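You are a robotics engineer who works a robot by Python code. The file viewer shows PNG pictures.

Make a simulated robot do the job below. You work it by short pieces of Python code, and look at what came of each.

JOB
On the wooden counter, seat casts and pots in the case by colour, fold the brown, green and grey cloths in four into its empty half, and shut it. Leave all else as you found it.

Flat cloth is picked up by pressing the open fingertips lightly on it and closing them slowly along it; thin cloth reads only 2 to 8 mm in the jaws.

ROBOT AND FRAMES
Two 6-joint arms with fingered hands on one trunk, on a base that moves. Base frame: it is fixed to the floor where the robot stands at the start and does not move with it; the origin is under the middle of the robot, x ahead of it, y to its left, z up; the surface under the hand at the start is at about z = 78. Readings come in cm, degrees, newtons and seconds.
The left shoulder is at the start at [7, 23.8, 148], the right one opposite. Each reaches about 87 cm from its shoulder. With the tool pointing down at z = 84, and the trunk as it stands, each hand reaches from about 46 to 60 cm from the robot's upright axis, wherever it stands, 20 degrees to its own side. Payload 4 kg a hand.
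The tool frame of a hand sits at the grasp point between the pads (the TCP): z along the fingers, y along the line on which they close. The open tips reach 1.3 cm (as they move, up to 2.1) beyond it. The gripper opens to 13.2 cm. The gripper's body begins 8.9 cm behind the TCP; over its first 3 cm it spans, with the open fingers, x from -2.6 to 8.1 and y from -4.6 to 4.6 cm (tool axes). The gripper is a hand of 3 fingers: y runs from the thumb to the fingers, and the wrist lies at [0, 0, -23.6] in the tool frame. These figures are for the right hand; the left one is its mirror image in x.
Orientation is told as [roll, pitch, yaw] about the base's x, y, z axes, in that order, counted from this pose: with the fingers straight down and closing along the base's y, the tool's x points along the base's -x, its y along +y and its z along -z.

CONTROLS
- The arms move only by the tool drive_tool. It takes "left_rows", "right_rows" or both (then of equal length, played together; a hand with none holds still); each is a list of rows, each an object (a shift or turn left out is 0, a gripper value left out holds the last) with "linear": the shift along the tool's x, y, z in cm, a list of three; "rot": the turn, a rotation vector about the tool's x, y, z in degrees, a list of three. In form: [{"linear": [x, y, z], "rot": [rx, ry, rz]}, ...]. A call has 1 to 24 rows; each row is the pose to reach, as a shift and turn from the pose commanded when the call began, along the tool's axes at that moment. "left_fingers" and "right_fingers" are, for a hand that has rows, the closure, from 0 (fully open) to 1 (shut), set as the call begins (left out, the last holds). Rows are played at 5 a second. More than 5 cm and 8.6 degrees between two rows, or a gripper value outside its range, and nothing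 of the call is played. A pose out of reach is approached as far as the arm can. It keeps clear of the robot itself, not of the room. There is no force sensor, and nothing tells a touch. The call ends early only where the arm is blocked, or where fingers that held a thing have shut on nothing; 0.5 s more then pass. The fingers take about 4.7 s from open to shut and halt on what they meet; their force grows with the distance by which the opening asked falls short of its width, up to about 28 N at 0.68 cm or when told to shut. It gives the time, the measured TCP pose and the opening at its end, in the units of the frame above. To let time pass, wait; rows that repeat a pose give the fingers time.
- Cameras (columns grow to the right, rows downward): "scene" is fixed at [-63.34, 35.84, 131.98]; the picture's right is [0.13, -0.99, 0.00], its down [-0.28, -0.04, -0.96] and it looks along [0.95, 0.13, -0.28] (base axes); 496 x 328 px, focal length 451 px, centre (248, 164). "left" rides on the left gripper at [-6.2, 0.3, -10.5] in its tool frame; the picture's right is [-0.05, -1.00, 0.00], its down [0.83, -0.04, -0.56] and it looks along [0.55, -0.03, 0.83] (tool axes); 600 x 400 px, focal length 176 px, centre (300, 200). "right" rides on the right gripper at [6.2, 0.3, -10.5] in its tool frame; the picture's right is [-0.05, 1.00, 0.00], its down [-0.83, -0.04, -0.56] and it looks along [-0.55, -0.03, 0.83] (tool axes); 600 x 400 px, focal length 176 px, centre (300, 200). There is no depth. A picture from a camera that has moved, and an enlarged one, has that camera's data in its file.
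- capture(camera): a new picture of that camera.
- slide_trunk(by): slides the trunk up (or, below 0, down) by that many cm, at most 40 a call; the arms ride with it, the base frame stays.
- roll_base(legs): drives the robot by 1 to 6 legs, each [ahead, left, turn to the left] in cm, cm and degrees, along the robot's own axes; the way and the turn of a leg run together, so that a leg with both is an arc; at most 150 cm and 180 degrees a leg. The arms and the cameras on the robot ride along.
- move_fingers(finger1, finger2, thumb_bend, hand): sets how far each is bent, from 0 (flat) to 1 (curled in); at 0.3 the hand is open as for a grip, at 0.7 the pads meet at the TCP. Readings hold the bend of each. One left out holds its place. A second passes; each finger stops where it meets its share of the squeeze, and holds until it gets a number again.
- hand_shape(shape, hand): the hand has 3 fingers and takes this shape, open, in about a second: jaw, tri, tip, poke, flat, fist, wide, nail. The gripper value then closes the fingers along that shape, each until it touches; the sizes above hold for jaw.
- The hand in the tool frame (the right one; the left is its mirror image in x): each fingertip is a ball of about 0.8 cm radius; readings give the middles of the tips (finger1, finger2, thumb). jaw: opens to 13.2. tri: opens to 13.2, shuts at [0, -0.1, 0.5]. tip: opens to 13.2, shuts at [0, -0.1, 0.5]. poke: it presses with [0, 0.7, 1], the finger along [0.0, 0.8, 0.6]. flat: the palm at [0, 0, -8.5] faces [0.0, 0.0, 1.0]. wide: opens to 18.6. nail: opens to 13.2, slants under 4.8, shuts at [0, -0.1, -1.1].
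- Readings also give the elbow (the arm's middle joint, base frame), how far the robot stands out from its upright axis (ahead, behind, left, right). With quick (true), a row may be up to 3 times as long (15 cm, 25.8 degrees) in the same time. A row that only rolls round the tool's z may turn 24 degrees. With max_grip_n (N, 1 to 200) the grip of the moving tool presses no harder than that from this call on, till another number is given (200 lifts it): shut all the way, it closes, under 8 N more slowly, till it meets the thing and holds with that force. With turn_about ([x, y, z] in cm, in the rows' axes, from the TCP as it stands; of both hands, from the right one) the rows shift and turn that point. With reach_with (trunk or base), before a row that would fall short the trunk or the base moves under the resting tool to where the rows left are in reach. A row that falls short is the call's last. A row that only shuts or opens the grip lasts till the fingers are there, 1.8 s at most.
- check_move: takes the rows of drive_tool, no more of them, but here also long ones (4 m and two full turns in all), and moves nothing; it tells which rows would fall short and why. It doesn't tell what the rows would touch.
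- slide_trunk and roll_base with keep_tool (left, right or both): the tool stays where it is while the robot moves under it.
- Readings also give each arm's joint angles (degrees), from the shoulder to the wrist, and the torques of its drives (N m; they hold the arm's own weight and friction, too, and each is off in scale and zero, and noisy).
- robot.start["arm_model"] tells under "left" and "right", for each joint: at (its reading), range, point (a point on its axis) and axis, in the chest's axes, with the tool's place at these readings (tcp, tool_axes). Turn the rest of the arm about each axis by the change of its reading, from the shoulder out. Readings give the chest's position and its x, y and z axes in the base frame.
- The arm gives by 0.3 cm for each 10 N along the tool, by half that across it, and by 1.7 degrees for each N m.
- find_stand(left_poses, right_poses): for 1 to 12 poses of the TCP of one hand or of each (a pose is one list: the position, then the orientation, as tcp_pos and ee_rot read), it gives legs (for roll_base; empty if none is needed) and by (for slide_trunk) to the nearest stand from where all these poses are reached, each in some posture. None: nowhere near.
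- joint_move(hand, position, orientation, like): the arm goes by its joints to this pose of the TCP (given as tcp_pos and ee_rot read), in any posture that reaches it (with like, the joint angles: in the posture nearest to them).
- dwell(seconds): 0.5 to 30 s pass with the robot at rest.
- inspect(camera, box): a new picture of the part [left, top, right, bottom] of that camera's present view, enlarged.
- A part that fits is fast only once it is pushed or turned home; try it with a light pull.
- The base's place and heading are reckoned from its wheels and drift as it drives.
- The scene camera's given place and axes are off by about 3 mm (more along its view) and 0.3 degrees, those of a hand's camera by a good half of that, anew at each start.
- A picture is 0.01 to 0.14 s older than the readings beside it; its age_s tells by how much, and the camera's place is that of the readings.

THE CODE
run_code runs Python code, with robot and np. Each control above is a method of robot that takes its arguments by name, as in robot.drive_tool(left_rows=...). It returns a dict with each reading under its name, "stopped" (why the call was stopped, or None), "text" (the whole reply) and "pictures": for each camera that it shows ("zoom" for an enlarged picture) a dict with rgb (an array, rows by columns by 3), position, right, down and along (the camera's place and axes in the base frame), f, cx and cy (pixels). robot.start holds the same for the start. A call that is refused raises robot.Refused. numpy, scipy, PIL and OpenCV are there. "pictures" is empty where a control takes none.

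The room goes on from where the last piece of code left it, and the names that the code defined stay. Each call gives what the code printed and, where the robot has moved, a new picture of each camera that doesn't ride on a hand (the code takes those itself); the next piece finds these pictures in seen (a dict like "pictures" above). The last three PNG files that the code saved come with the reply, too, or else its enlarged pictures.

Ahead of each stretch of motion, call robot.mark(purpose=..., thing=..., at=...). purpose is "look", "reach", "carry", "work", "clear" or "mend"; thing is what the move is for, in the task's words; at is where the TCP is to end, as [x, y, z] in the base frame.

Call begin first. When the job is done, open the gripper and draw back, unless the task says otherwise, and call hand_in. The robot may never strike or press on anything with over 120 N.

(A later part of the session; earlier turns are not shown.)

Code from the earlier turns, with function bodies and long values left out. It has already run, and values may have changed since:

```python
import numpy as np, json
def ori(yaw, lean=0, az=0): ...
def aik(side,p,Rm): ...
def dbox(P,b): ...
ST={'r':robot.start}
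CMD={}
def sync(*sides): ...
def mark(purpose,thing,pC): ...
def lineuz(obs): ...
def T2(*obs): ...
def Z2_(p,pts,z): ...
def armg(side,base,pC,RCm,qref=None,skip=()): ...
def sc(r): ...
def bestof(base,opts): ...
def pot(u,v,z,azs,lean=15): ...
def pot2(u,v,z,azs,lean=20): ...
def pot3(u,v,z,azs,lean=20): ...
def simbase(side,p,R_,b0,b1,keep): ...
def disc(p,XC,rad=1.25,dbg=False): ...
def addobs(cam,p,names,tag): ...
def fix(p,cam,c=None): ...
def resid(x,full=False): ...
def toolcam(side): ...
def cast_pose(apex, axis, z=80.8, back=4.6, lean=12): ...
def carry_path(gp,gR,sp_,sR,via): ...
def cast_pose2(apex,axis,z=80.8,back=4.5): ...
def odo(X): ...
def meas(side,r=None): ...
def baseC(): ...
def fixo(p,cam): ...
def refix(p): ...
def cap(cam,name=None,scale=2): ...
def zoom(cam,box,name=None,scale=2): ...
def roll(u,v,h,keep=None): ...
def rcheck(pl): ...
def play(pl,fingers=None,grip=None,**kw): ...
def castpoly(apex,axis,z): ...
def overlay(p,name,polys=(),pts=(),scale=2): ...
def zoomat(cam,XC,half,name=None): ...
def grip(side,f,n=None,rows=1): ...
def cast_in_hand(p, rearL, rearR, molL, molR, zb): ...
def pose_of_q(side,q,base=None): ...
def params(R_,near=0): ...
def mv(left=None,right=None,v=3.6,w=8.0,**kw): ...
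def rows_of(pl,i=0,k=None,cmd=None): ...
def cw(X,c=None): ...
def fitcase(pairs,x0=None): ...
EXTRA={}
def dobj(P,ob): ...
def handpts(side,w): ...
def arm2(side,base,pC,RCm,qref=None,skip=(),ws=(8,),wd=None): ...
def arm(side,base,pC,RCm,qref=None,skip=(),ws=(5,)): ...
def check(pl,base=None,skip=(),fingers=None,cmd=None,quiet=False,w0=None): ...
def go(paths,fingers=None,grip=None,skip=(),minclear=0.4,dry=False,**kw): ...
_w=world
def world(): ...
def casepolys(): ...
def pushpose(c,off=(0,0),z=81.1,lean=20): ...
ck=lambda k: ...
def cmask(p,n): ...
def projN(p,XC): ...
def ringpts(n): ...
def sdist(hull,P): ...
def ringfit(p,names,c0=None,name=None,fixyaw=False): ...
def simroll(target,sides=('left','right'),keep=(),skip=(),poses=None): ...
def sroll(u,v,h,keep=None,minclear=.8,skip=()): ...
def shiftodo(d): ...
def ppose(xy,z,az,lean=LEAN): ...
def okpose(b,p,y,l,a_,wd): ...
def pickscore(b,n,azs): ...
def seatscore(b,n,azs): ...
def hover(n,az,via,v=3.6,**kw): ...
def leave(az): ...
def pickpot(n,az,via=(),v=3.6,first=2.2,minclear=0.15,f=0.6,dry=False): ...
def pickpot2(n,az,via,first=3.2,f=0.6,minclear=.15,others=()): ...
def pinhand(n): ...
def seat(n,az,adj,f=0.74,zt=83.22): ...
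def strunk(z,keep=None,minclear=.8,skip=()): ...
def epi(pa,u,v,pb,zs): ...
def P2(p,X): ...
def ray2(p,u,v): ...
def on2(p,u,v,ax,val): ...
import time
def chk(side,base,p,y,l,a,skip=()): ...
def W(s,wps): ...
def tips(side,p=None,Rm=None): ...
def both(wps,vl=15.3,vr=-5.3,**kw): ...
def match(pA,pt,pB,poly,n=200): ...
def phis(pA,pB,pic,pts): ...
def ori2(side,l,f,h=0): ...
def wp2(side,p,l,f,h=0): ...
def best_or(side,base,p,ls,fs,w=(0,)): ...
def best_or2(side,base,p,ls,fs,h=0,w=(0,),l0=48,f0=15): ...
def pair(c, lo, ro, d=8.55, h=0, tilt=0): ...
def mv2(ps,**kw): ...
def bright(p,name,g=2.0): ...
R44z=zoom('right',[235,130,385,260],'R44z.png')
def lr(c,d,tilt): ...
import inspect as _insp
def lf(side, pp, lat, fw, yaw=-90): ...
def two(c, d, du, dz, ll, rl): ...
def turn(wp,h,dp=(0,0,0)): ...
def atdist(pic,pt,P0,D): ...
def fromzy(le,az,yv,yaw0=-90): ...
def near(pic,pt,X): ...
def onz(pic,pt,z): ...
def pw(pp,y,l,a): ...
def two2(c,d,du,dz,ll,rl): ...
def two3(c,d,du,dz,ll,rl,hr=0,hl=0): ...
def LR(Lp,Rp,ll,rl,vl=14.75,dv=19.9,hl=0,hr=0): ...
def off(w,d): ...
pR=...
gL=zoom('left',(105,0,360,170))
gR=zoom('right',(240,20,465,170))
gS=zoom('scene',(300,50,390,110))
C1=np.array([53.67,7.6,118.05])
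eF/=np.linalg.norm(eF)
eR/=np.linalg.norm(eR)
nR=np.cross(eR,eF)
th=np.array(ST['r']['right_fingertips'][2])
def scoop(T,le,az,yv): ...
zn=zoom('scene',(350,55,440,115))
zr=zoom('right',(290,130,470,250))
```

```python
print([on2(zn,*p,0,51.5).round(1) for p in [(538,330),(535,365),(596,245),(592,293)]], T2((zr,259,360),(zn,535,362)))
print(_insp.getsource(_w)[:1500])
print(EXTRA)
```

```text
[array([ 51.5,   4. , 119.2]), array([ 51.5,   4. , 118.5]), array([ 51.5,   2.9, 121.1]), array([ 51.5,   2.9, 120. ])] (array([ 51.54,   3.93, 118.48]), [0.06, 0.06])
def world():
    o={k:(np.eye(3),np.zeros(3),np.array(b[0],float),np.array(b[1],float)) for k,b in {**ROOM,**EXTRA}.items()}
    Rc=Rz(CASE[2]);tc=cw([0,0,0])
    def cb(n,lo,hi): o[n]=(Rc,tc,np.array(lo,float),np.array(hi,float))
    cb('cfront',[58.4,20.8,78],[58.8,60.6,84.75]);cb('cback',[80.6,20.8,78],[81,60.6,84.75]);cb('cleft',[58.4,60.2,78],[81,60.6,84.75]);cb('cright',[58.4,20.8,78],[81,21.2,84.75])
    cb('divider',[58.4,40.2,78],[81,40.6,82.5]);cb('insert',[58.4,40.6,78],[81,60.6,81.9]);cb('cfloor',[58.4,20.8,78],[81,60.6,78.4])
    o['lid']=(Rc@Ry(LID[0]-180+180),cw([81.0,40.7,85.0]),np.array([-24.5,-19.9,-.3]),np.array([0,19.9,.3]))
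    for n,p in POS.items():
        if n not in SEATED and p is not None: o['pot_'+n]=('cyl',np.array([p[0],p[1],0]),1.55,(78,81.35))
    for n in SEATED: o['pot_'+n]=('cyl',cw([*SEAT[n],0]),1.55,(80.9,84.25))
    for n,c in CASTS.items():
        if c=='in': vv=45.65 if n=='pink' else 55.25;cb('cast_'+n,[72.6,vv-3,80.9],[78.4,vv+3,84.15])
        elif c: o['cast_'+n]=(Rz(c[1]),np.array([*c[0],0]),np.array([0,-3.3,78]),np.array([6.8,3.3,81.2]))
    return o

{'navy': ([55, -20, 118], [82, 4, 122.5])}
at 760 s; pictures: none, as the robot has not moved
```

```python
EXTRA['navy']=([51,-20,118],[79,4.2,121.3])
Y0,L0,A0=-108,61,17
R0=ori(Y0,L0,A0)
def sc(T,y=Y0,l=L0,a=A0): return (np.array(T)-ori(y,l,a)@th,y,l,a)
print(R0.T.round(2),sc((55.2,9.35,118.8)))
mark('reach','grey cloth',sc((55.2,9.35,118.8))[0])
r=sroll(-16.3,21,0)
if r:
    r=mv(right=[sc((47.5,10.7,119.7),-99,61,24),sc((52.3,10.3,119.0))],left=[((49,30.5,123),-90,48,-52),((55.5,26.3,121.8),-90,51,-58)],v=3.0,minclear=0.1)
if r:
    pL=cap('left');pR=cap('right')
    gL2=zoom('left',(170,0,470,200));bright(gL2,'/tmp/gL.png',1.5)
    gR2=zoom('right',(210,70,435,220));bright(gR2,'/tmp/gR.png',1.6)
    print(tips('right'),tips('left'))
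```

```text
[[ 0.03  0.86  0.5 ]
 [ 0.55 -0.43  0.72]
 [ 0.84  0.26 -0.48]] (array([ 55.91,   8.46, 120.38]), -108, 61, 17)
base move left [('shelf', 5.08, 'f0', np.float64(0.0)), ('led', 7.03, 'f0', np.float64(0.0)), ('lwall', 11.23, 'elbow', np.float64(1.0))] margin 13.0 end [ 43.52  32.92 123.2 ]
base move right [('shelf', 3.88, 'f0', np.float64(0.0)), ('navy', 4.8, 'f0', np.float64(0.0)), ('led', 5.83, 'f0', np.float64(0.0))] margin 15.6 end [ 43.47   9.93 121.16]
t 761.8 stopped None base [-16.4  21.4   0.  143.5]
  left [ 43.42  33.38 123.22] z [ 0.5  -0.52 -0.69] y [0.85 0.15 0.5 ] w 0.0 q [30.2, 1.1, 0.0, 110.5, 33.3, -102.3, 18.4] err [0. 0. 0.]
  right [ 43.43  10.37 121.33] z [ 0.7   0.53 -0.49] y [ 0.65 -0.19  0.73] w 1.93 q [15.4, -0.6, 0.0, 117.9, 32.1, -80.1, 6.2] err [0. 0. 0.]
left 6 rows; [('shelf', 2.24, 'f0', 6)] margin (14.0, 1, array([  31.,    1.,    0.,  108.,   34., -101.,   18.])) dq 10 end [ 49.  -4.   0.  69.  38. -85.  10.]
right 6 rows; [('shelf', 0.23, 'th0', 6), ('navy', 2.07, 'f0', 6), ('led', 2.13, 'th0', 6)] margin (-2.4, 6, array([ 23., -12.,   0., 103.,   6., -68.,  17.])) dq 8 end [ 24. -12.   0. 102.   6. -67.  17.]
NOT RUN: right hand would fall short: row 4, 5, 6 (row 4: the arm would meet the robot's body; short by 1.4 cm and 2.0 degrees; the last pose is in reach with the trunk moved by -5.0 cm; with reach_with the robot looks for a place from which the rows are in reach)
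at 762 s; pictures: scene
```

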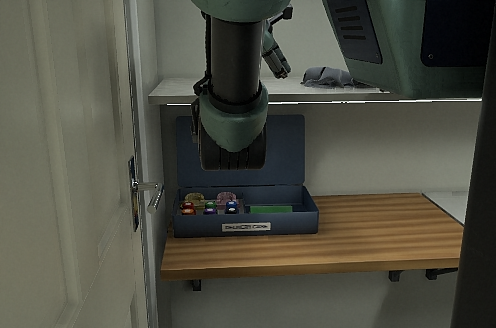

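```python
for az in (20,22,24):
    print('az',az)
    mv(right=[sc((47.5,10.3,119.7),-97,61,az+8),sc((52.3,10.3,119.0),-104,61,az+1),sc((54.3,10,118.8),-106,61,az),sc((55.2,9.35,118.8),-107,61,az-2)],v=3.0,dry=True)
```

```text
az 20
right 6 rows; [('shelf', 0.03, 'th0', 6), ('navy', 1.16, 'f0', 6), ('led', 2.15, 'th0', 5)] margin (4.3, 4, array([ 24.,  -8.,   0., 102.,  13., -69.,  14.])) dq 6 end [ 28.  -8.   0.  95.  10. -64.  18.]
az 22
right 6 rows; [('shelf', 0.03, 'th0', 6), ('navy', 1.03, 'f0', 6), ('led', 2.15, 'th0', 5)] margin (7.6, 4, array([ 25.,  -7.,   0., 102.,  16., -69.,  15.])) dq 6 end [ 29.  -7.   0.  94.  13. -65.  18.]
az 24
right 6 rows; [('shelf', 0.03, 'th0', 6), ('navy', 0.91, 'f0', 6), ('led', 2.15, 'th0', 5)] margin (10.7, 4, array([ 25.,  -5.,   0., 101.,  19., -70.,  16.])) dq 6 end [ 29.  -5.   0.  93.  16. -65.  18.]
at 762 s; pictures: scene
```

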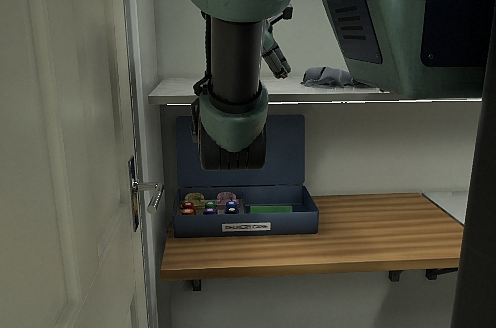

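```python
r=mv(right=[sc((47.5,10.3,119.7),-97,61,28),sc((52.3,10.3,119.0),-104,61,21)],left=[((49,30.5,123),-90,48,-52),((55.5,26.3,121.8),-90,51,-58)],v=3.0,minclear=0.1)
if r:
    pL=cap('left');pR=cap('right')
    gL2=zoom('left',(170,0,470,200));bright(gL2,'/tmp/gL.png',1.5)
    gR2=zoom('right',(210,70,435,220));bright(gR2,'/tmp/gR.png',1.6)
    print(tips('right'),tips('left'))
```

```text
left 6 rows; [('shelf', 2.24, 'f0', 6)] margin (14.0, 1, array([  31.,    1.,    0.,  108.,   34., -101.,   18.])) dq 10 end [ 49.  -4.   0.  69.  38. -85.  10.]
right 6 rows; [('shelf', 0.23, 'th0', 6), ('led', 2.13, 'th0', 6), ('navy', 2.15, 'f0', 6)] margin (3.6, 6, array([ 25.,  -9.,   0., 101.,  12., -68.,  15.])) dq 6 end [ 25.  -9.   0. 101.  12. -68.  15.]
t 763.9 stopped None base [-16.3  20.9   0.  143.5]
  left [ 55.56  25.88 121.8 ] z [ 0.41 -0.66 -0.63] y [0.9  0.16 0.41] w 0.0 q [48.7, -4.1, 0.0, 69.5, 37.2, -85.3, 10.3] err [ 0.06 -0.42  0.  ]
  right [ 53.05   8.99 120.5 ] z [ 0.82  0.32 -0.48] y [ 0.58 -0.4   0.71] w 1.93 q [24.5, -8.8, 0.0, 101.7, 11.9, -68.4, 15.1] err [-0.02 -0.47 -0.08]
[[ 54.48   9.44 122.14]
 [ 54.52   7.45 121.03]
 [ 52.3    9.89 119.02]] [[ 55.9   24.68 122.43]
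 [ 56.4   26.55 120.94]
 [ 55.25  25.67 121.46]]
at 767 s; pictures: scene, gL.png, gR.png
```

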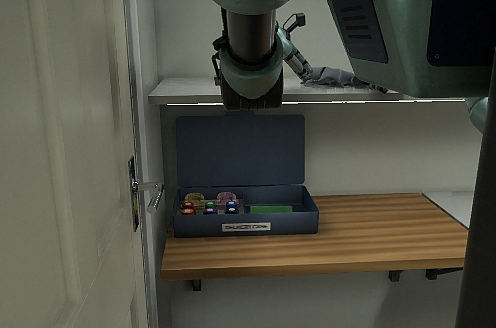

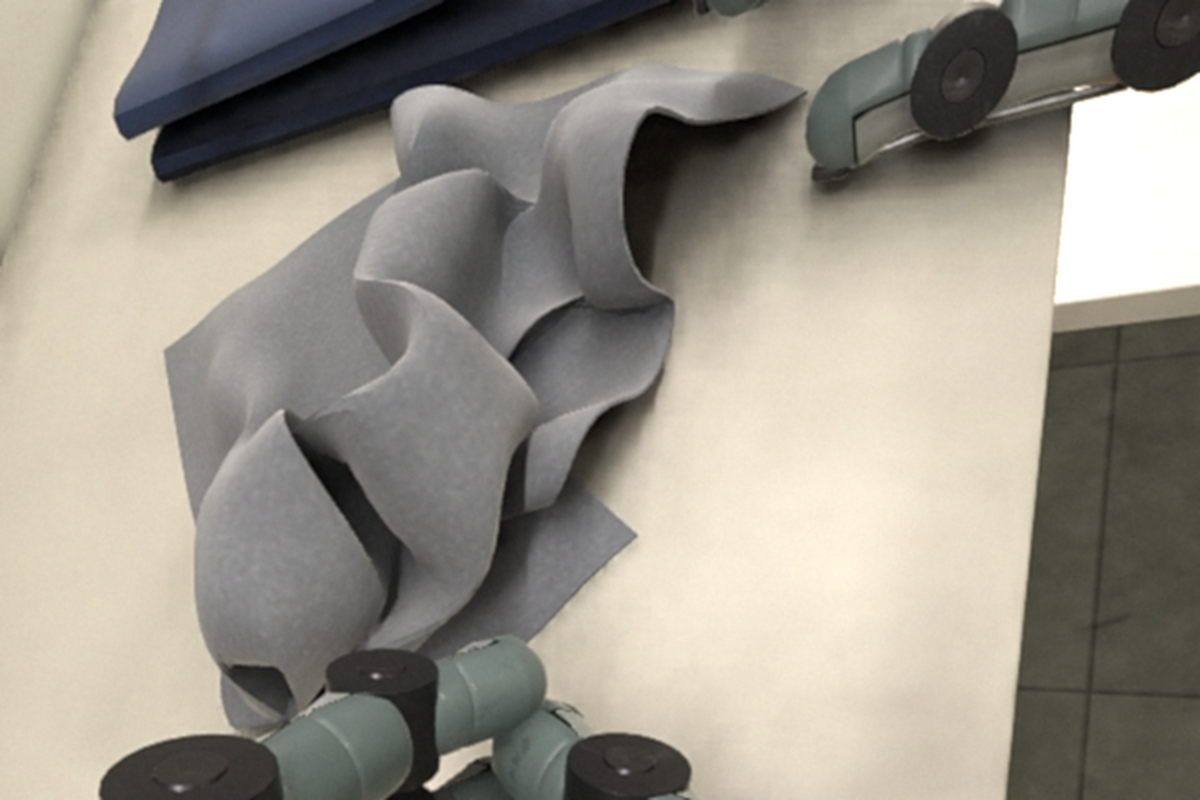

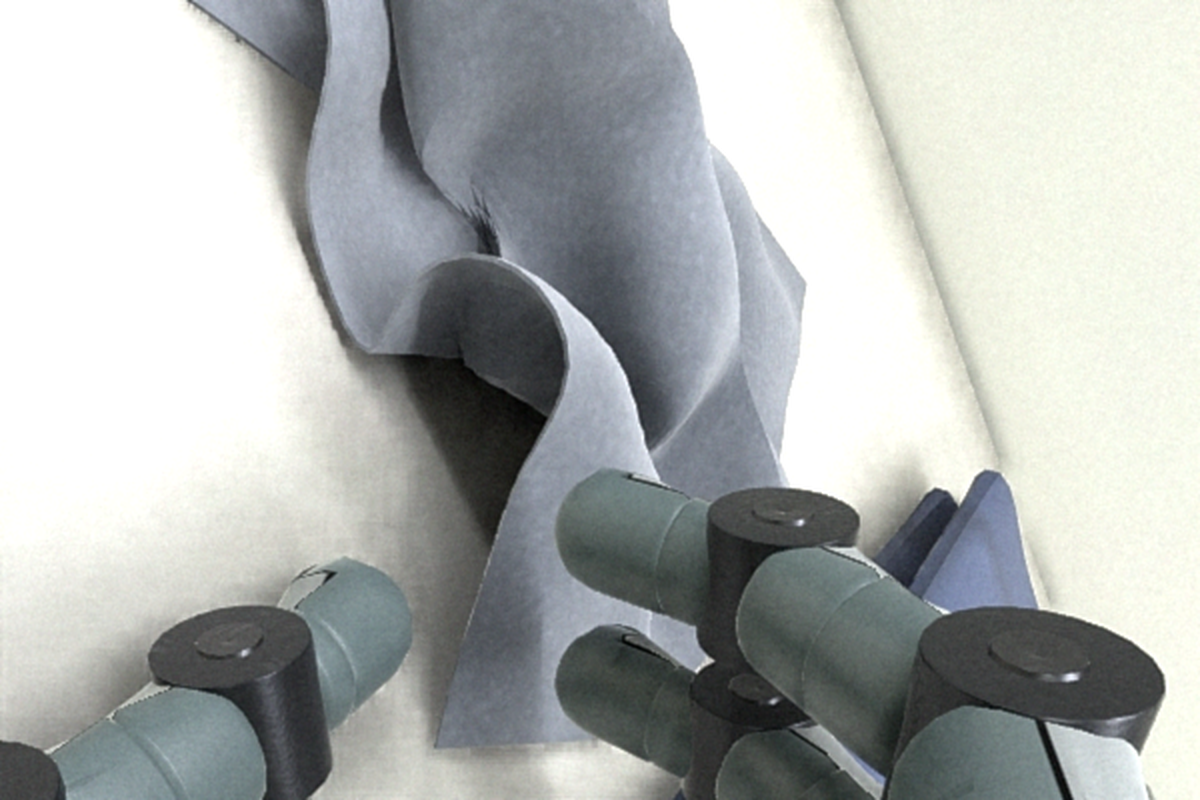

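```python
sync()
print('c1',T2((gL2,806,92),(gR2,436,747)))
poly=[(436,747),(475,600),(510,500),(550,420),(566,360),(545,295),(490,256),(440,270),(415,310)]
for p in [(785,103),(760,114),(730,121),(700,124),(680,117),(655,108),(632,135),(622,200)]: print(p,match(gL2,p,gR2,poly))
for p in [(520,745),(600,742)]: print(on2(gR2,*p,2,118.1).round(2))
for p in [(636,536),(590,580),(535,635),(580,486),(555,505),(500,540),(480,590),(425,645)]: print(p,on2(gL2,*p,2,118.1).round(2))
print('c2',T2((gL2,636,536),(gR,419,242)))
```

```text
c1 (array([ 53.68,   7.62, 118.01]), [0.15, 0.15])
(785, 103) (array([ 54.13,   7.43, 117.65]), 0.03, (np.float64(436.0), np.float64(747.0)))
(760, 114) (array([ 54.62,   7.95, 117.88]), 0.0, (np.float64(448.0), np.float64(703.0)))
(730, 121) (array([ 55.12,   8.95, 118.61]), 0.0, (np.float64(468.0), np.float64(625.0)))
(700, 124) (array([ 55.58,   9.88, 119.37]), 0.0, (np.float64(493.0), np.float64(548.0)))
(680, 117) (array([ 55.81,  10.54, 120.09]), 0.0, (np.float64(516.0), np.float64(488.0)))
(655, 108) (array([ 56.12,  11.1 , 120.78]), 0.0, (np.float64(545.0), np.float64(430.0)))
(632, 135) (array([ 56.73,  11.14, 120.4 ]), 0.0, (np.float64(547.0), np.float64(427.0)))
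(622, 200) (array([ 57.62,  10.34, 118.43]), 0.0, (np.float64(510.0), np.float64(499.0)))
[ 55.45   6.65 118.1 ]
[ 57.35   5.64 118.1 ]
(636, 536) [ 55.62  19.6  118.1 ]
(590, 580) [ 56.53  20.69 118.1 ]
(535, 635) [ 57.62  22.1  118.1 ]
(580, 486) [ 57.27  18.23 118.1 ]
(555, 505) [ 57.83  18.71 118.1 ]
(500, 540) [ 59.13  19.61 118.1 ]
(480, 590) [ 59.37  20.96 118.1 ]
(425, 645) [ 60.59  22.47 118.1 ]
c2 (array([ 55.79,  19.43, 118.07]), [0.18, 0.18])
at 767 s; pictures: none, as the robot has not moved
```

```python
for p in [(860,412),(830,394),(800,373),(780,358),(750,333),(730,315),(690,278)]: print(p,match(gS,p,gR2,poly), match(gS,p,gR,[(482,709),(525,625),(567,550),(605,505),(624,470),(615,440),(575,416)]))
print('c1 scene',on2(gS,892,430,0,53.68))
```

```text
(860, 412) (array([ 54.08,   8.02, 118.37]), 0.01, (np.float64(446.0), np.float64(709.0))) (array([ 54.12,   8.01, 118.36]), 0.01, (np.float64(492.0), np.float64(690.0)))
(830, 394) (array([ 54.47,   8.61, 118.73]), 0.0, (np.float64(459.0), np.float64(659.0))) (array([ 54.47,   8.61, 118.73]), 0.01, (np.float64(507.0), np.float64(659.0)))
(800, 373) (array([ 54.77,   9.23, 119.17]), 0.01, (np.float64(473.0), np.float64(609.0))) (array([ 54.77,   9.23, 119.17]), 0.0, (np.float64(525.0), np.float64(626.0)))
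(780, 358) (array([ 55.02,   9.64, 119.49]), 0.0, (np.float64(485.0), np.float64(572.0))) (array([ 54.98,   9.65, 119.48]), 0.01, (np.float64(537.0), np.float64(604.0)))
(750, 333) (array([ 55.35,  10.25, 120.01]), 0.0, (np.float64(504.0), np.float64(517.0))) (array([ 55.26,  10.28, 120.02]), 0.01, (np.float64(557.0), np.float64(568.0)))
(730, 315) (array([ 55.61,  10.65, 120.39]), 0.01, (np.float64(521.0), np.float64(479.0))) (array([ 55.47,  10.7 , 120.4 ]), 0.01, (np.float64(572.0), np.float64(544.0)))
(690, 278) (array([ 56.15,  11.45, 121.17]), 0.01, (np.float64(556.0), np.float64(396.0))) (array([ 56.09,  11.47, 121.18]), 0.0, (np.float64(609.0), np.float64(498.0)))
c1 scene [ 53.68   7.43 118.01]
at 767 s; pictures: none, as the robot has not moved
```

```python
th=np.array([-0.04,-2.34,0.42])
r=mv(right=[sc((54.3,10.4,118.98),-105,61,21),sc((55.9,10.3,118.9),-107,61,19),sc((56.2,9.45,118.88),-108,61,18)],fingers={'right':1-2.8/13.2},v=0.8,minclear=0.0)
if r:
    gL3=zoom('left',(270,0,420,100));bright(gL3,'/tmp/gL.png',1.5)
    gR3=zoom('right',(210,110,405,240));bright(gR3,'/tmp/gR.png',1.6)
    print(tips('right'),ST['r']['right_fingertips'])
```

```text
right 8 rows; [('shelf', -0.03, 'th0', 1), ('navy', 1.22, 'f0', 8), ('led', 1.87, 'th0', 1)] margin (3.5, 1, array([ 25.,  -9.,   0., 101.,  12., -68.,  15.])) dq 2 end [ 31.  -8.   0.  92.   9. -64.  19.]
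NOT RUN: clearance
at 769 s; pictures: scene
```

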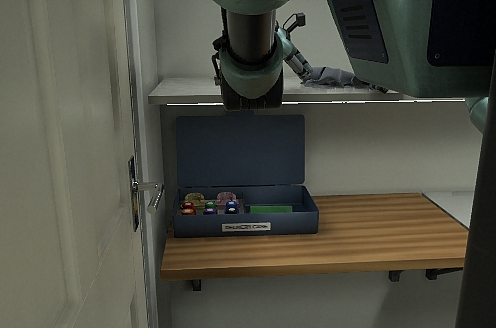

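```python
r=mv(right=[sc((52.9,10.15,119.1),-104,61,21),sc((54.3,10.4,118.98),-105,61,21),sc((55.9,10.3,118.9),-107,61,19),sc((56.2,9.45,118.88),-108,61,18)],fingers={'right':1-2.8/13.2},v=0.8,minclear=0.0)
if r:
    gL3=zoom('left',(270,0,420,100));bright(gL3,'/tmp/gL.png',1.5)
    gR3=zoom('right',(210,110,405,240));bright(gR3,'/tmp/gR.png',1.6)
    print(tips('right'),ST['r']['right_fingertips'])
```

```text
right 8 rows; [('shelf', 0.11, 'th0', 1), ('navy', 1.22, 'f0', 8), ('led', 2.01, 'th0', 1)] margin (3.5, 1, array([ 25.,  -9.,   0., 101.,  12., -68.,  15.])) dq 2 end [ 31.  -8.   0.  92.   9. -64.  19.]
t 773.6 stopped None base [-16.3  20.9   0.  143.5]
  right [ 57.18   8.46 120.83] z [ 0.83  0.27 -0.48] y [ 0.55 -0.44  0.71] w 2.8 q [30.6, -8.3, 0.0, 92.3, 9.6, -64.0, 18.7] err [0.03 0.12 0.07]
[[ 58.86   8.67 122.84]
 [ 58.68   6.63 121.48]
 [ 56.34   9.54 119.14]] [[1.24, 2.27, 0.49], [-1.21, 2.1, 0.44], [0.04, -2.13, 0.41]]
at 776 s; pictures: scene, gL.png, gR.png
```

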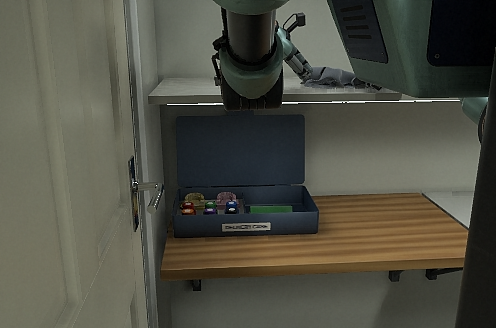

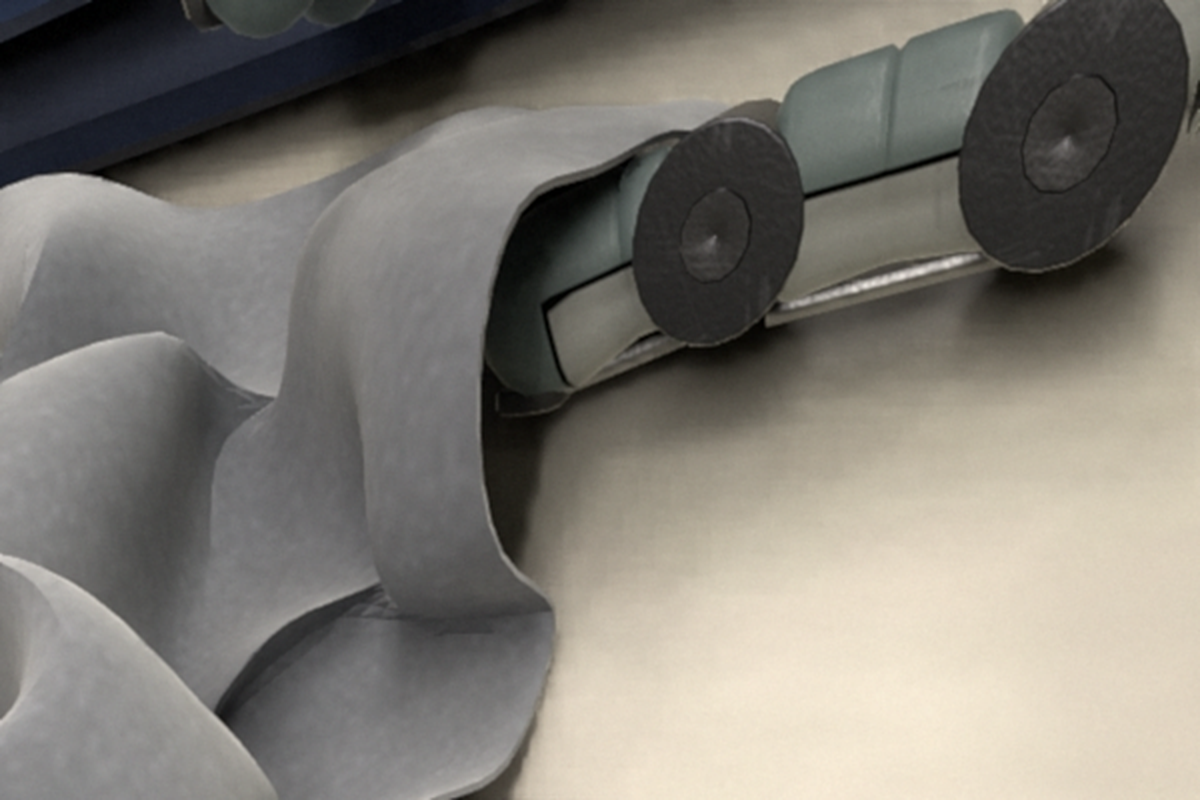

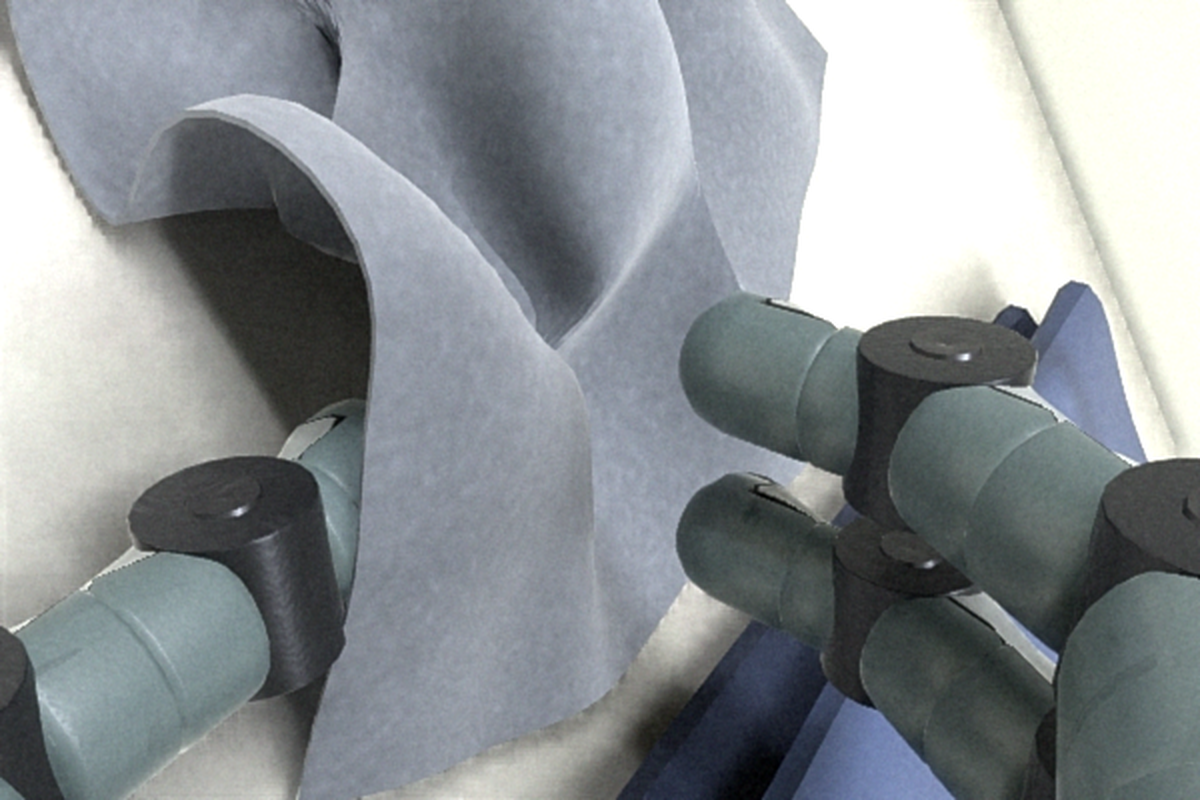

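```python
gR4=zoom('right',(210,140,405,270));bright(gR4,'/tmp/gR.png',1.6)
```

```text
at 777 s; pictures: gR.png
```

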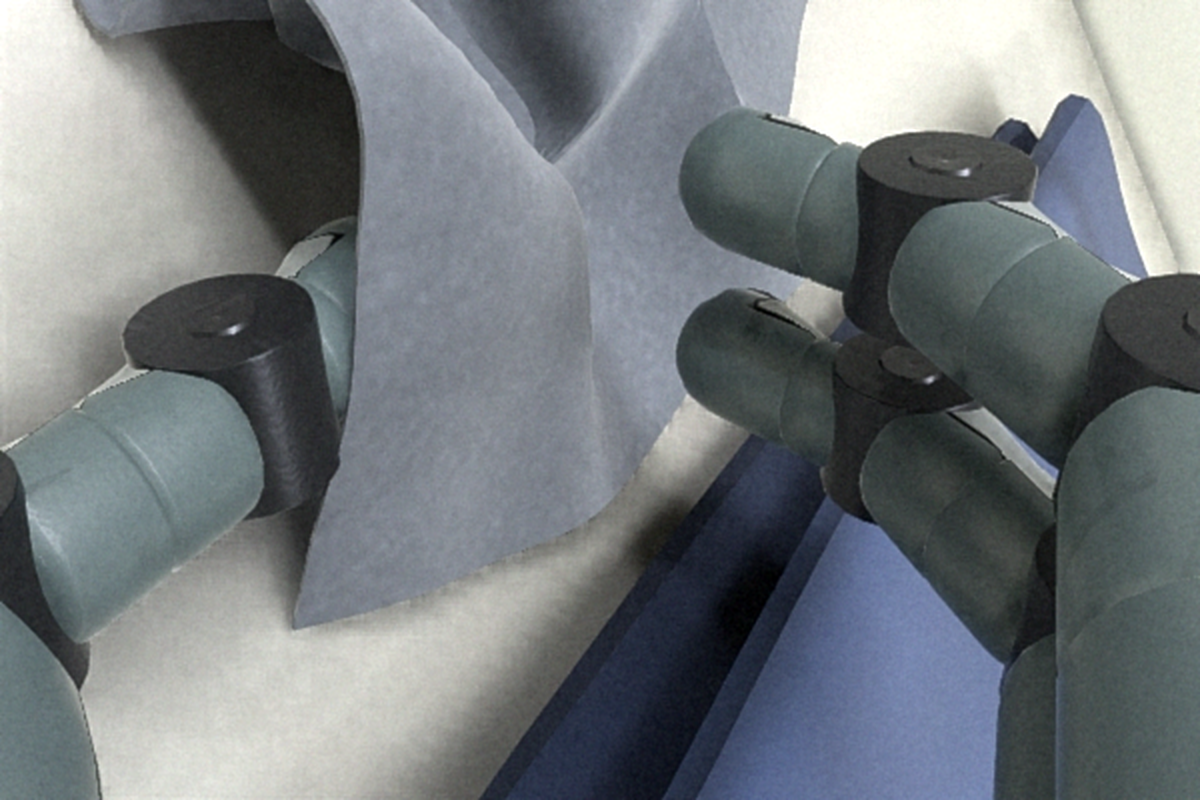

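```python
print(on2(gR4,293,629,2,118.05).round(2), on2(gR4,590,515,2,118.1).round(2))
polyR=[(293,629),(315,530),(340,460),(352,380),(357,250),(362,130),(345,60),(310,0)]
for p in [(690,131),(640,150),(590,172),(545,185),(520,210)]: print(p,match(gL3,p,gR4,polyR))
print(on2(gL3,735,103,2,118.05))
```

```text
[ 53.97   6.81 118.05] [ 58.64   5.   118.1 ]
(690, 131) (array([ 54.84,   8.16, 119.14]), 0.0, (np.float64(335.0), np.float64(475.0)))
(640, 150) (array([ 55.27,   8.81, 119.52]), 0.0, (np.float64(349.0), np.float64(399.0)))
(590, 172) (array([ 55.63,   9.66, 120.  ]), 0.0, (np.float64(355.0), np.float64(304.0)))
(545, 185) (array([ 55.89,  10.51, 120.57]), 0.0, (np.float64(359.0), np.float64(207.0)))
(520, 210) (array([ 56.11,  10.81, 120.6 ]), 0.0, (np.float64(360.0), np.float64(171.0)))
[ 54.68   6.27 118.05]
at 777 s; pictures: none, as the robot has not moved
```

```python
p0=CMD['right'][0]
r=mv(right=[(p0+np.array([0.2,-0.15,-0.1]),-110,61,18),(p0+np.array([0.35,-0.2,-0.45]),-114,61,18)],fingers={'right':1.0},grip=200,v=0.14,minclear=-0.6)
if r:
    time.sleep(0.6)
    gL3=zoom('left',(270,0,420,100));bright(gL3,'/tmp/gL.png',1.5)
    gR4=zoom('right',(210,140,405,270));bright(gR4,'/tmp/gR.png',1.6)
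    print(tips('right'),ST['r']['right_fingertips'])
```

```text
right 6 rows; [('shelf', 0.19, 'th0', 1), ('navy', 0.55, 'f1', 6), ('led', 2.68, 'th1', 1)] margin (8.6, 1, array([ 31.,  -8.,   0.,  92.,   9., -64.,  19.])) dq 2 end [ 31.  -8.   0.  90.  10. -63.  25.]
t 778.8 stopped None base [-16.3  20.9   0.  143.5]
  right [ 57.54   8.26 120.31] z [ 0.83  0.27 -0.49] y [ 0.55 -0.52  0.65] w 0.0 q [31.0, -7.8, 0.0, 91.0, 9.9, -63.3, 24.4] err [0.04 0.11 0.  ]
[[ 58.38   9.14 121.08]
 [ 58.24   7.31 119.53]
 [ 57.58   8.8  119.57]] [[1.23, 0.51, 0.56], [-1.17, 0.37, 0.7], [0.01, -0.74, 0.53]]
at 779 s; pictures: scene, gL.png, gR.png
```

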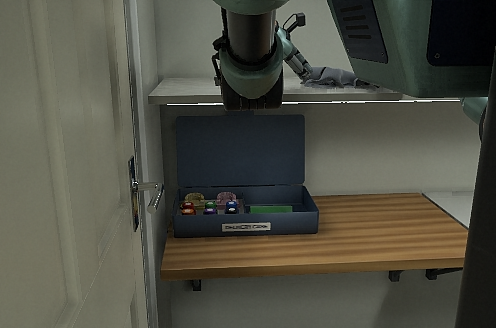

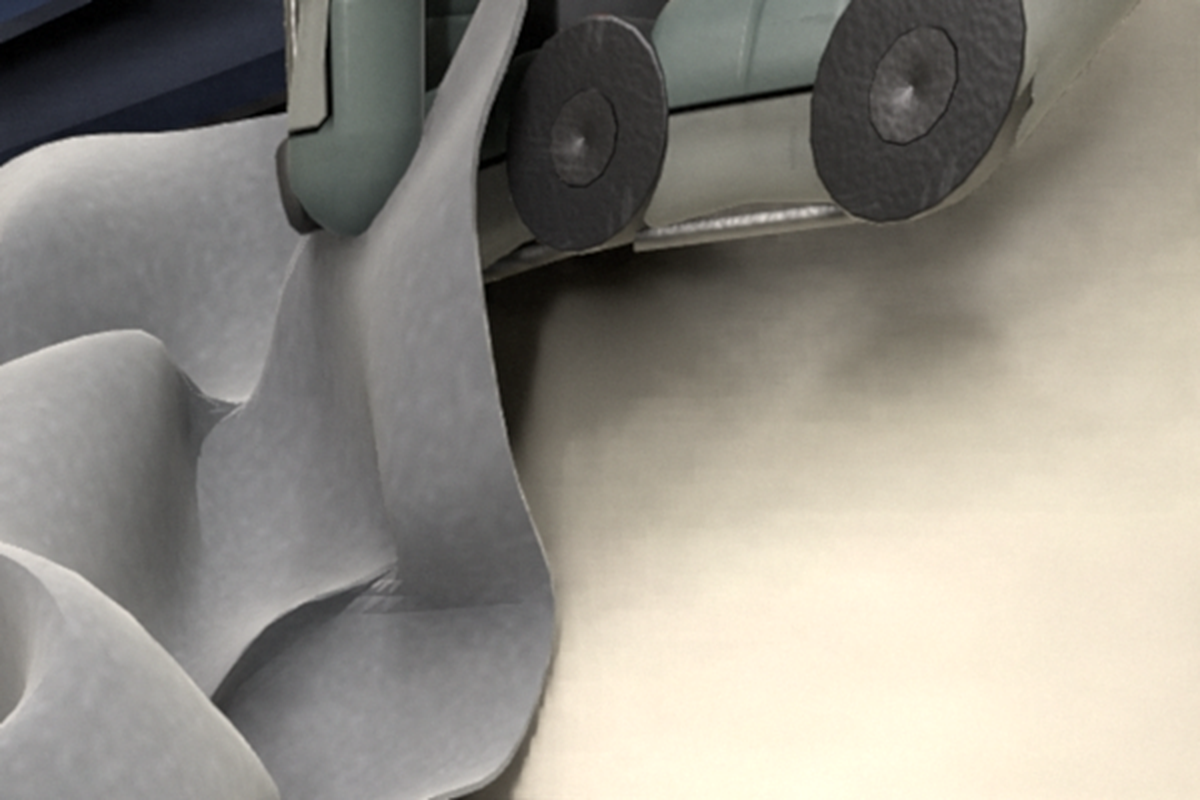

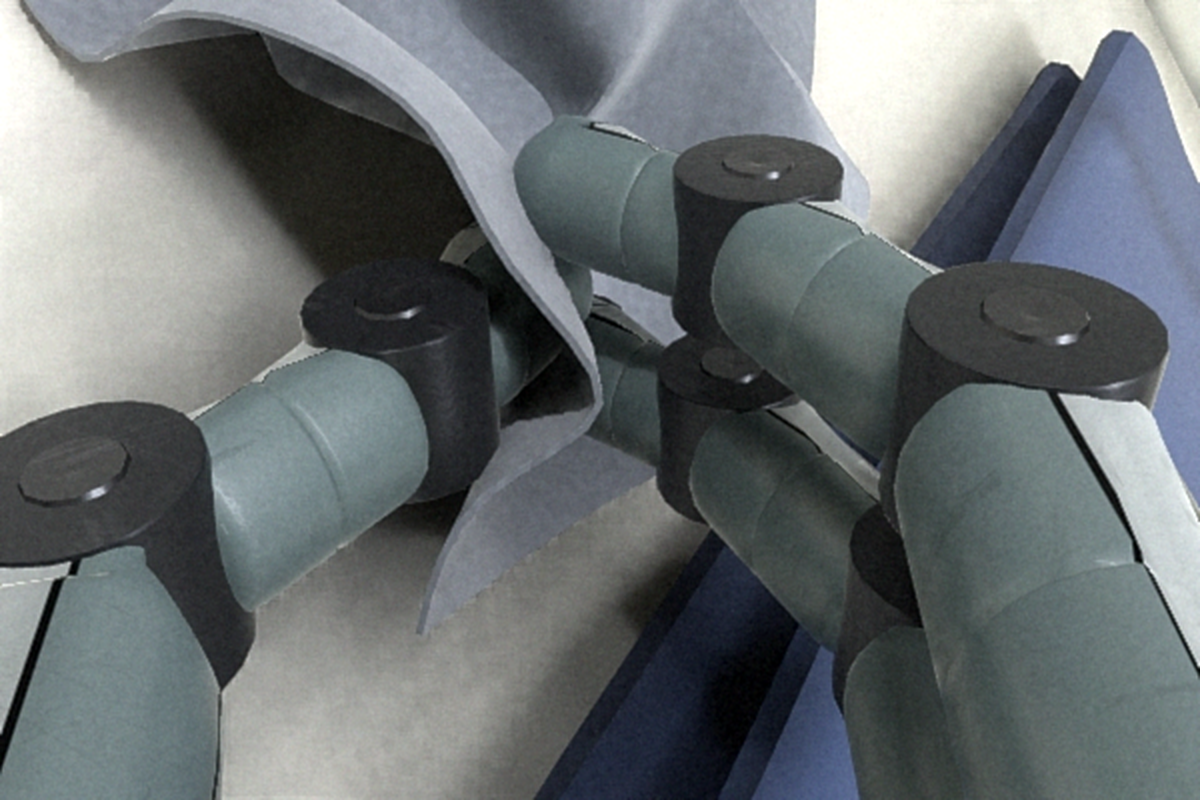

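```python
print('kink',T2((gL,600,556),(gL2,555,505)), T2((gL,600,556),(gR,507,283)))
pl2=[(535,410),(510,455),(500,530),(490,575),(465,605),(425,645)]
for p in [(598,458),(560,500),(540,545),(547,600),(535,645),(505,690),(480,715)]: print(p,match(gL,p,gL2,pl2), match(gL,p,gR,[(533,400),(540,320),(555,250),(560,185),(535,160),(522,145)]))
for p in [(547,607),(600,540),(660,465),(740,370),(790,320),(708,700),(708,560),(720,500),(745,470),(650,630),(626,668)]: print(p,on2(R44z,*p,2,118.1).round(1),on2(R44z,*p,2,119.6).round(1))
gL4=zoom('left',(170,60,440,240));bright(gL4,'/tmp/gL.png',1.5)
gR5=zoom('right',(120,0,390,180));bright(gR5,'/tmp/gR.png',1.5)
r=robot.dwell(seconds=0.5) if False else None
```

```text
kink (array([ 57.41,  19.26, 118.95]), [0.01, 0.01]) (array([ 58.39,  18.86, 118.63]), [0.34, 0.34])
(598, 458) (array([ 58.69,  16.36, 118.6 ]), 0.03, (np.float64(535.0), np.float64(410.0))) (array([ 54.55,  18.44, 121.64]), 0.03, (np.float64(522.0), np.float64(145.0)))
(560, 500) (array([ 58.2 ,  18.18, 119.82]), 0.0, (np.float64(519.0), np.float64(440.0))) (array([ 60.08,  17.37, 118.55]), 0.0, (np.float64(536.0), np.float64(362.0)))
(540, 545) (array([ 57.99,  19.59, 120.28]), 0.0, (np.float64(506.0), np.float64(483.0))) (array([ 61.8 ,  18.2 , 117.76]), 0.0, (np.float64(536.0), np.float64(367.0)))
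(547, 600) (array([ 58.28,  20.71, 119.63]), 0.0, (np.float64(496.0), np.float64(547.0))) (array([ 57.63,  20.89, 120.28]), 0.18, (np.float64(522.0), np.float64(145.0)))
(535, 645) (array([ 58.8 ,  21.82, 119.37]), 0.0, (np.float64(470.0), np.float64(599.0))) (array([ 58.73,  21.81, 119.74]), 0.28, (np.float64(522.0), np.float64(145.0)))
(505, 690) (array([ 59.63,  23.07, 119.46]), 0.04, (np.float64(425.0), np.float64(645.0))) (array([ 60.31,  22.97, 119.21]), 0.19, (np.float64(522.0), np.float64(145.0)))
(480, 715) (array([ 58.53,  23.9 , 120.85]), 0.28, (np.float64(425.0), np.float64(645.0))) (array([ 61.43,  23.73, 118.92]), 0.04, (np.float64(522.0), np.float64(145.0)))
(547, 607) [ 56.1  19.3 118.1] [ 56.1  19.6 119.6]
(600, 540) [ 57.1  20.5 118.1] [ 57.   20.7 119.6]
(660, 465) [ 58.2  21.8 118.1] [ 58.1  21.9 119.6]
(740, 370) [ 59.7  23.4 118.1] [ 59.4  23.3 119.6]
(790, 320) [ 60.7  24.2 118.1] [ 60.3  24.1 119.6]
(708, 700) [ 58.9  17.5 118.1] [ 58.7  17.9 119.6]
(708, 560) [ 59.   20.  118.1] [ 58.8  20.3 119.6]
(720, 500) [ 59.3  21.1 118.1] [ 59.   21.2 119.6]
(745, 470) [ 59.7  21.6 118.1] [ 59.4  21.7 119.6]
(650, 630) [ 57.9  18.8 118.1] [ 57.8  19.1 119.6]
(626, 668) [ 57.5  18.1 118.1] [ 57.4  18.5 119.6]
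at 779 s; pictures: gL.png, gR.png
```

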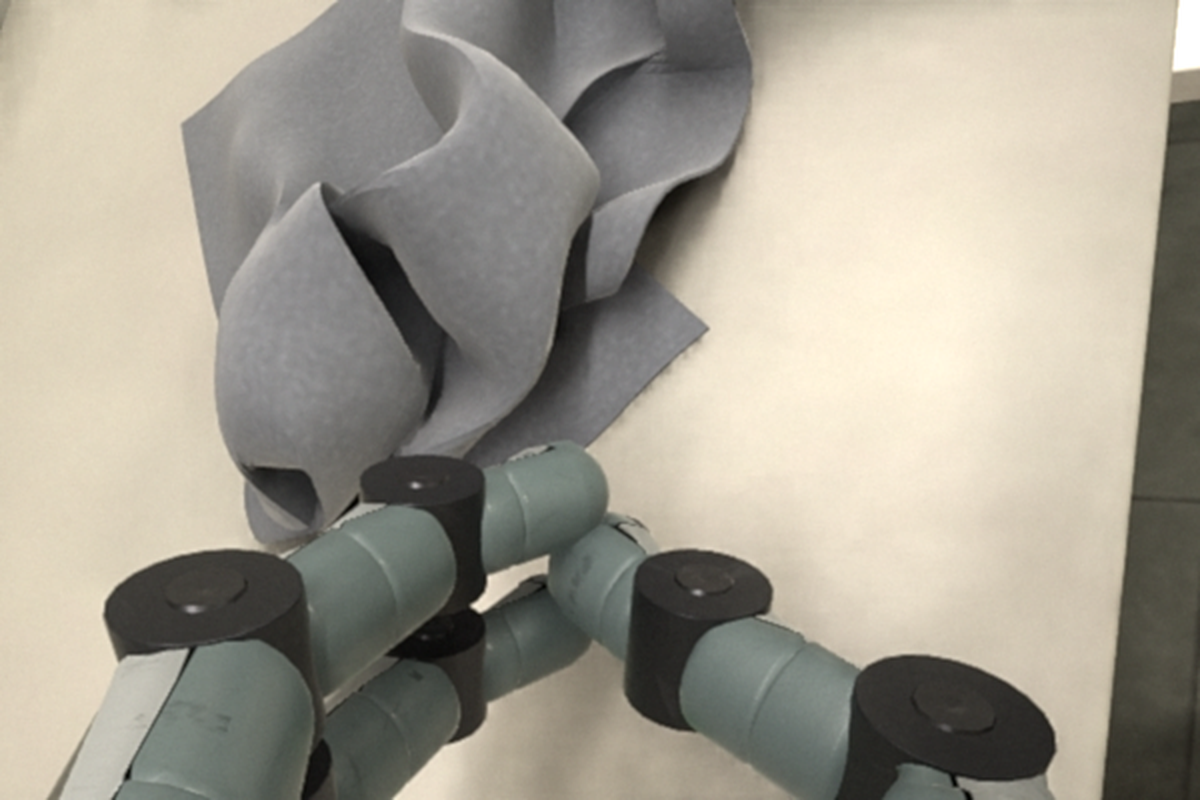

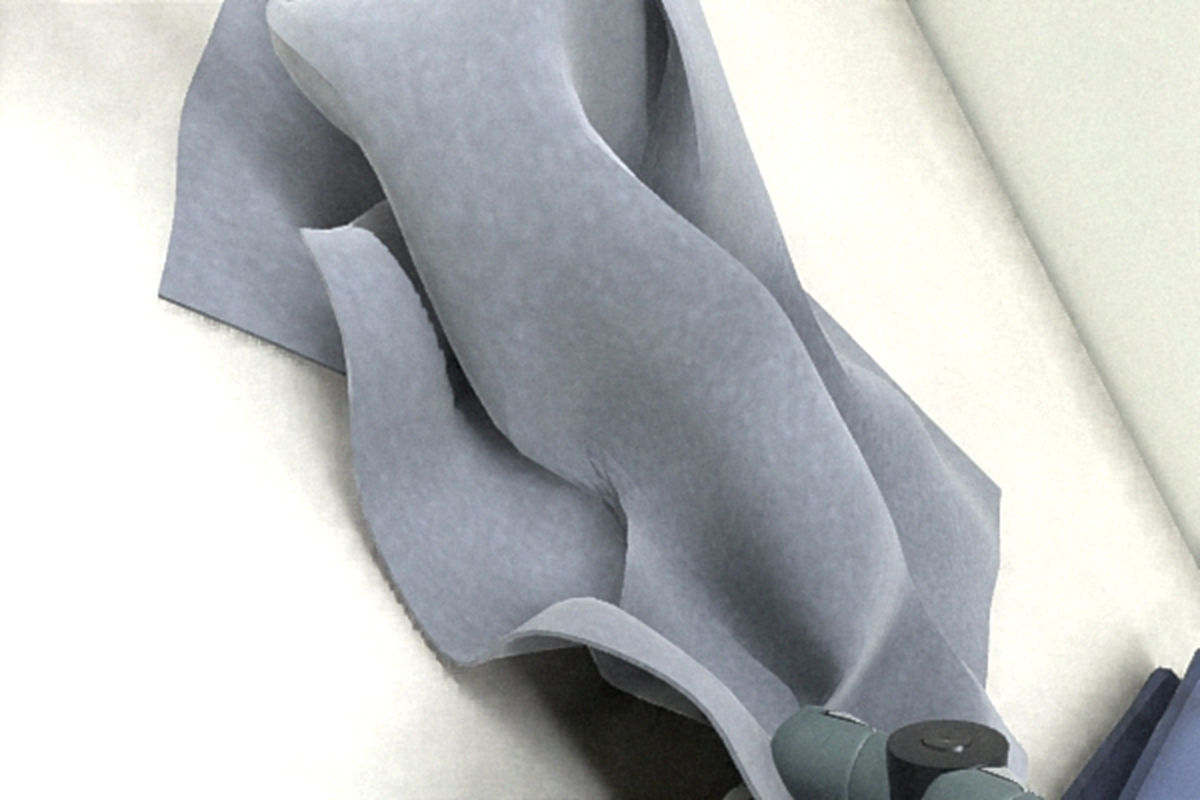

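```python
fl=np.array([1.2,0.51,0.45])
def pr(T,y=-90,l=50,a=-58): return (np.array(T)-ori(y,l,a)@fl,y,l,a)
mark('work','grey cloth',pr((49,29.5,118.7))[0])
r=mv(left=[pr((57.6,24.2,119.5)),pr((58.5,23.0,119.2)),pr((59.4,22.1,119.15)),pr((59.4,22.1,118.7))],v=1.0,minclear=-0.3)
if r:
    gL4=zoom('left',(170,90,410,250));bright(gL4,'/tmp/gL.png',1.5)
    gR5=zoom('right',(120,0,330,140));bright(gR5,'/tmp/gR.png',1.5)
    print(tips('left'),ST['r']['left_fingertips'],ST['r']['right_fingertips'])
```

```text
left 8 rows; [('shelf', 0.01, 'f0', 8)] margin (14.6, 8, array([ 55.,  -8.,   0.,  53.,  34., -76.,   7.])) dq 4 end [ 55.  -8.   0.  53.  34. -76.   7.]
t 781.1 stopped None base [-16.3  20.9   0.  143.5]
  left [ 58.62  21.46 119.74] z [ 0.41 -0.65 -0.64] y [0.9  0.16 0.41] w 0.0 q [55.0, -8.5, 0.0, 53.6, 33.8, -76.2, 6.9] err [0.06 0.04 0.18]
[[ 58.65  20.32 120.38]
 [ 59.2   22.13 118.79]
 [ 58.69  21.39 119.77]] [[-1.25, 0.11, 0.34], [1.21, 0.24, 0.41], [-0.06, 0.06, 0.05]] [[1.15, 0.24, 0.48], [-1.21, 0.26, 0.6], [-0.02, -0.47, 0.47]]
at 781 s; pictures: scene, gL.png, gR.png
```

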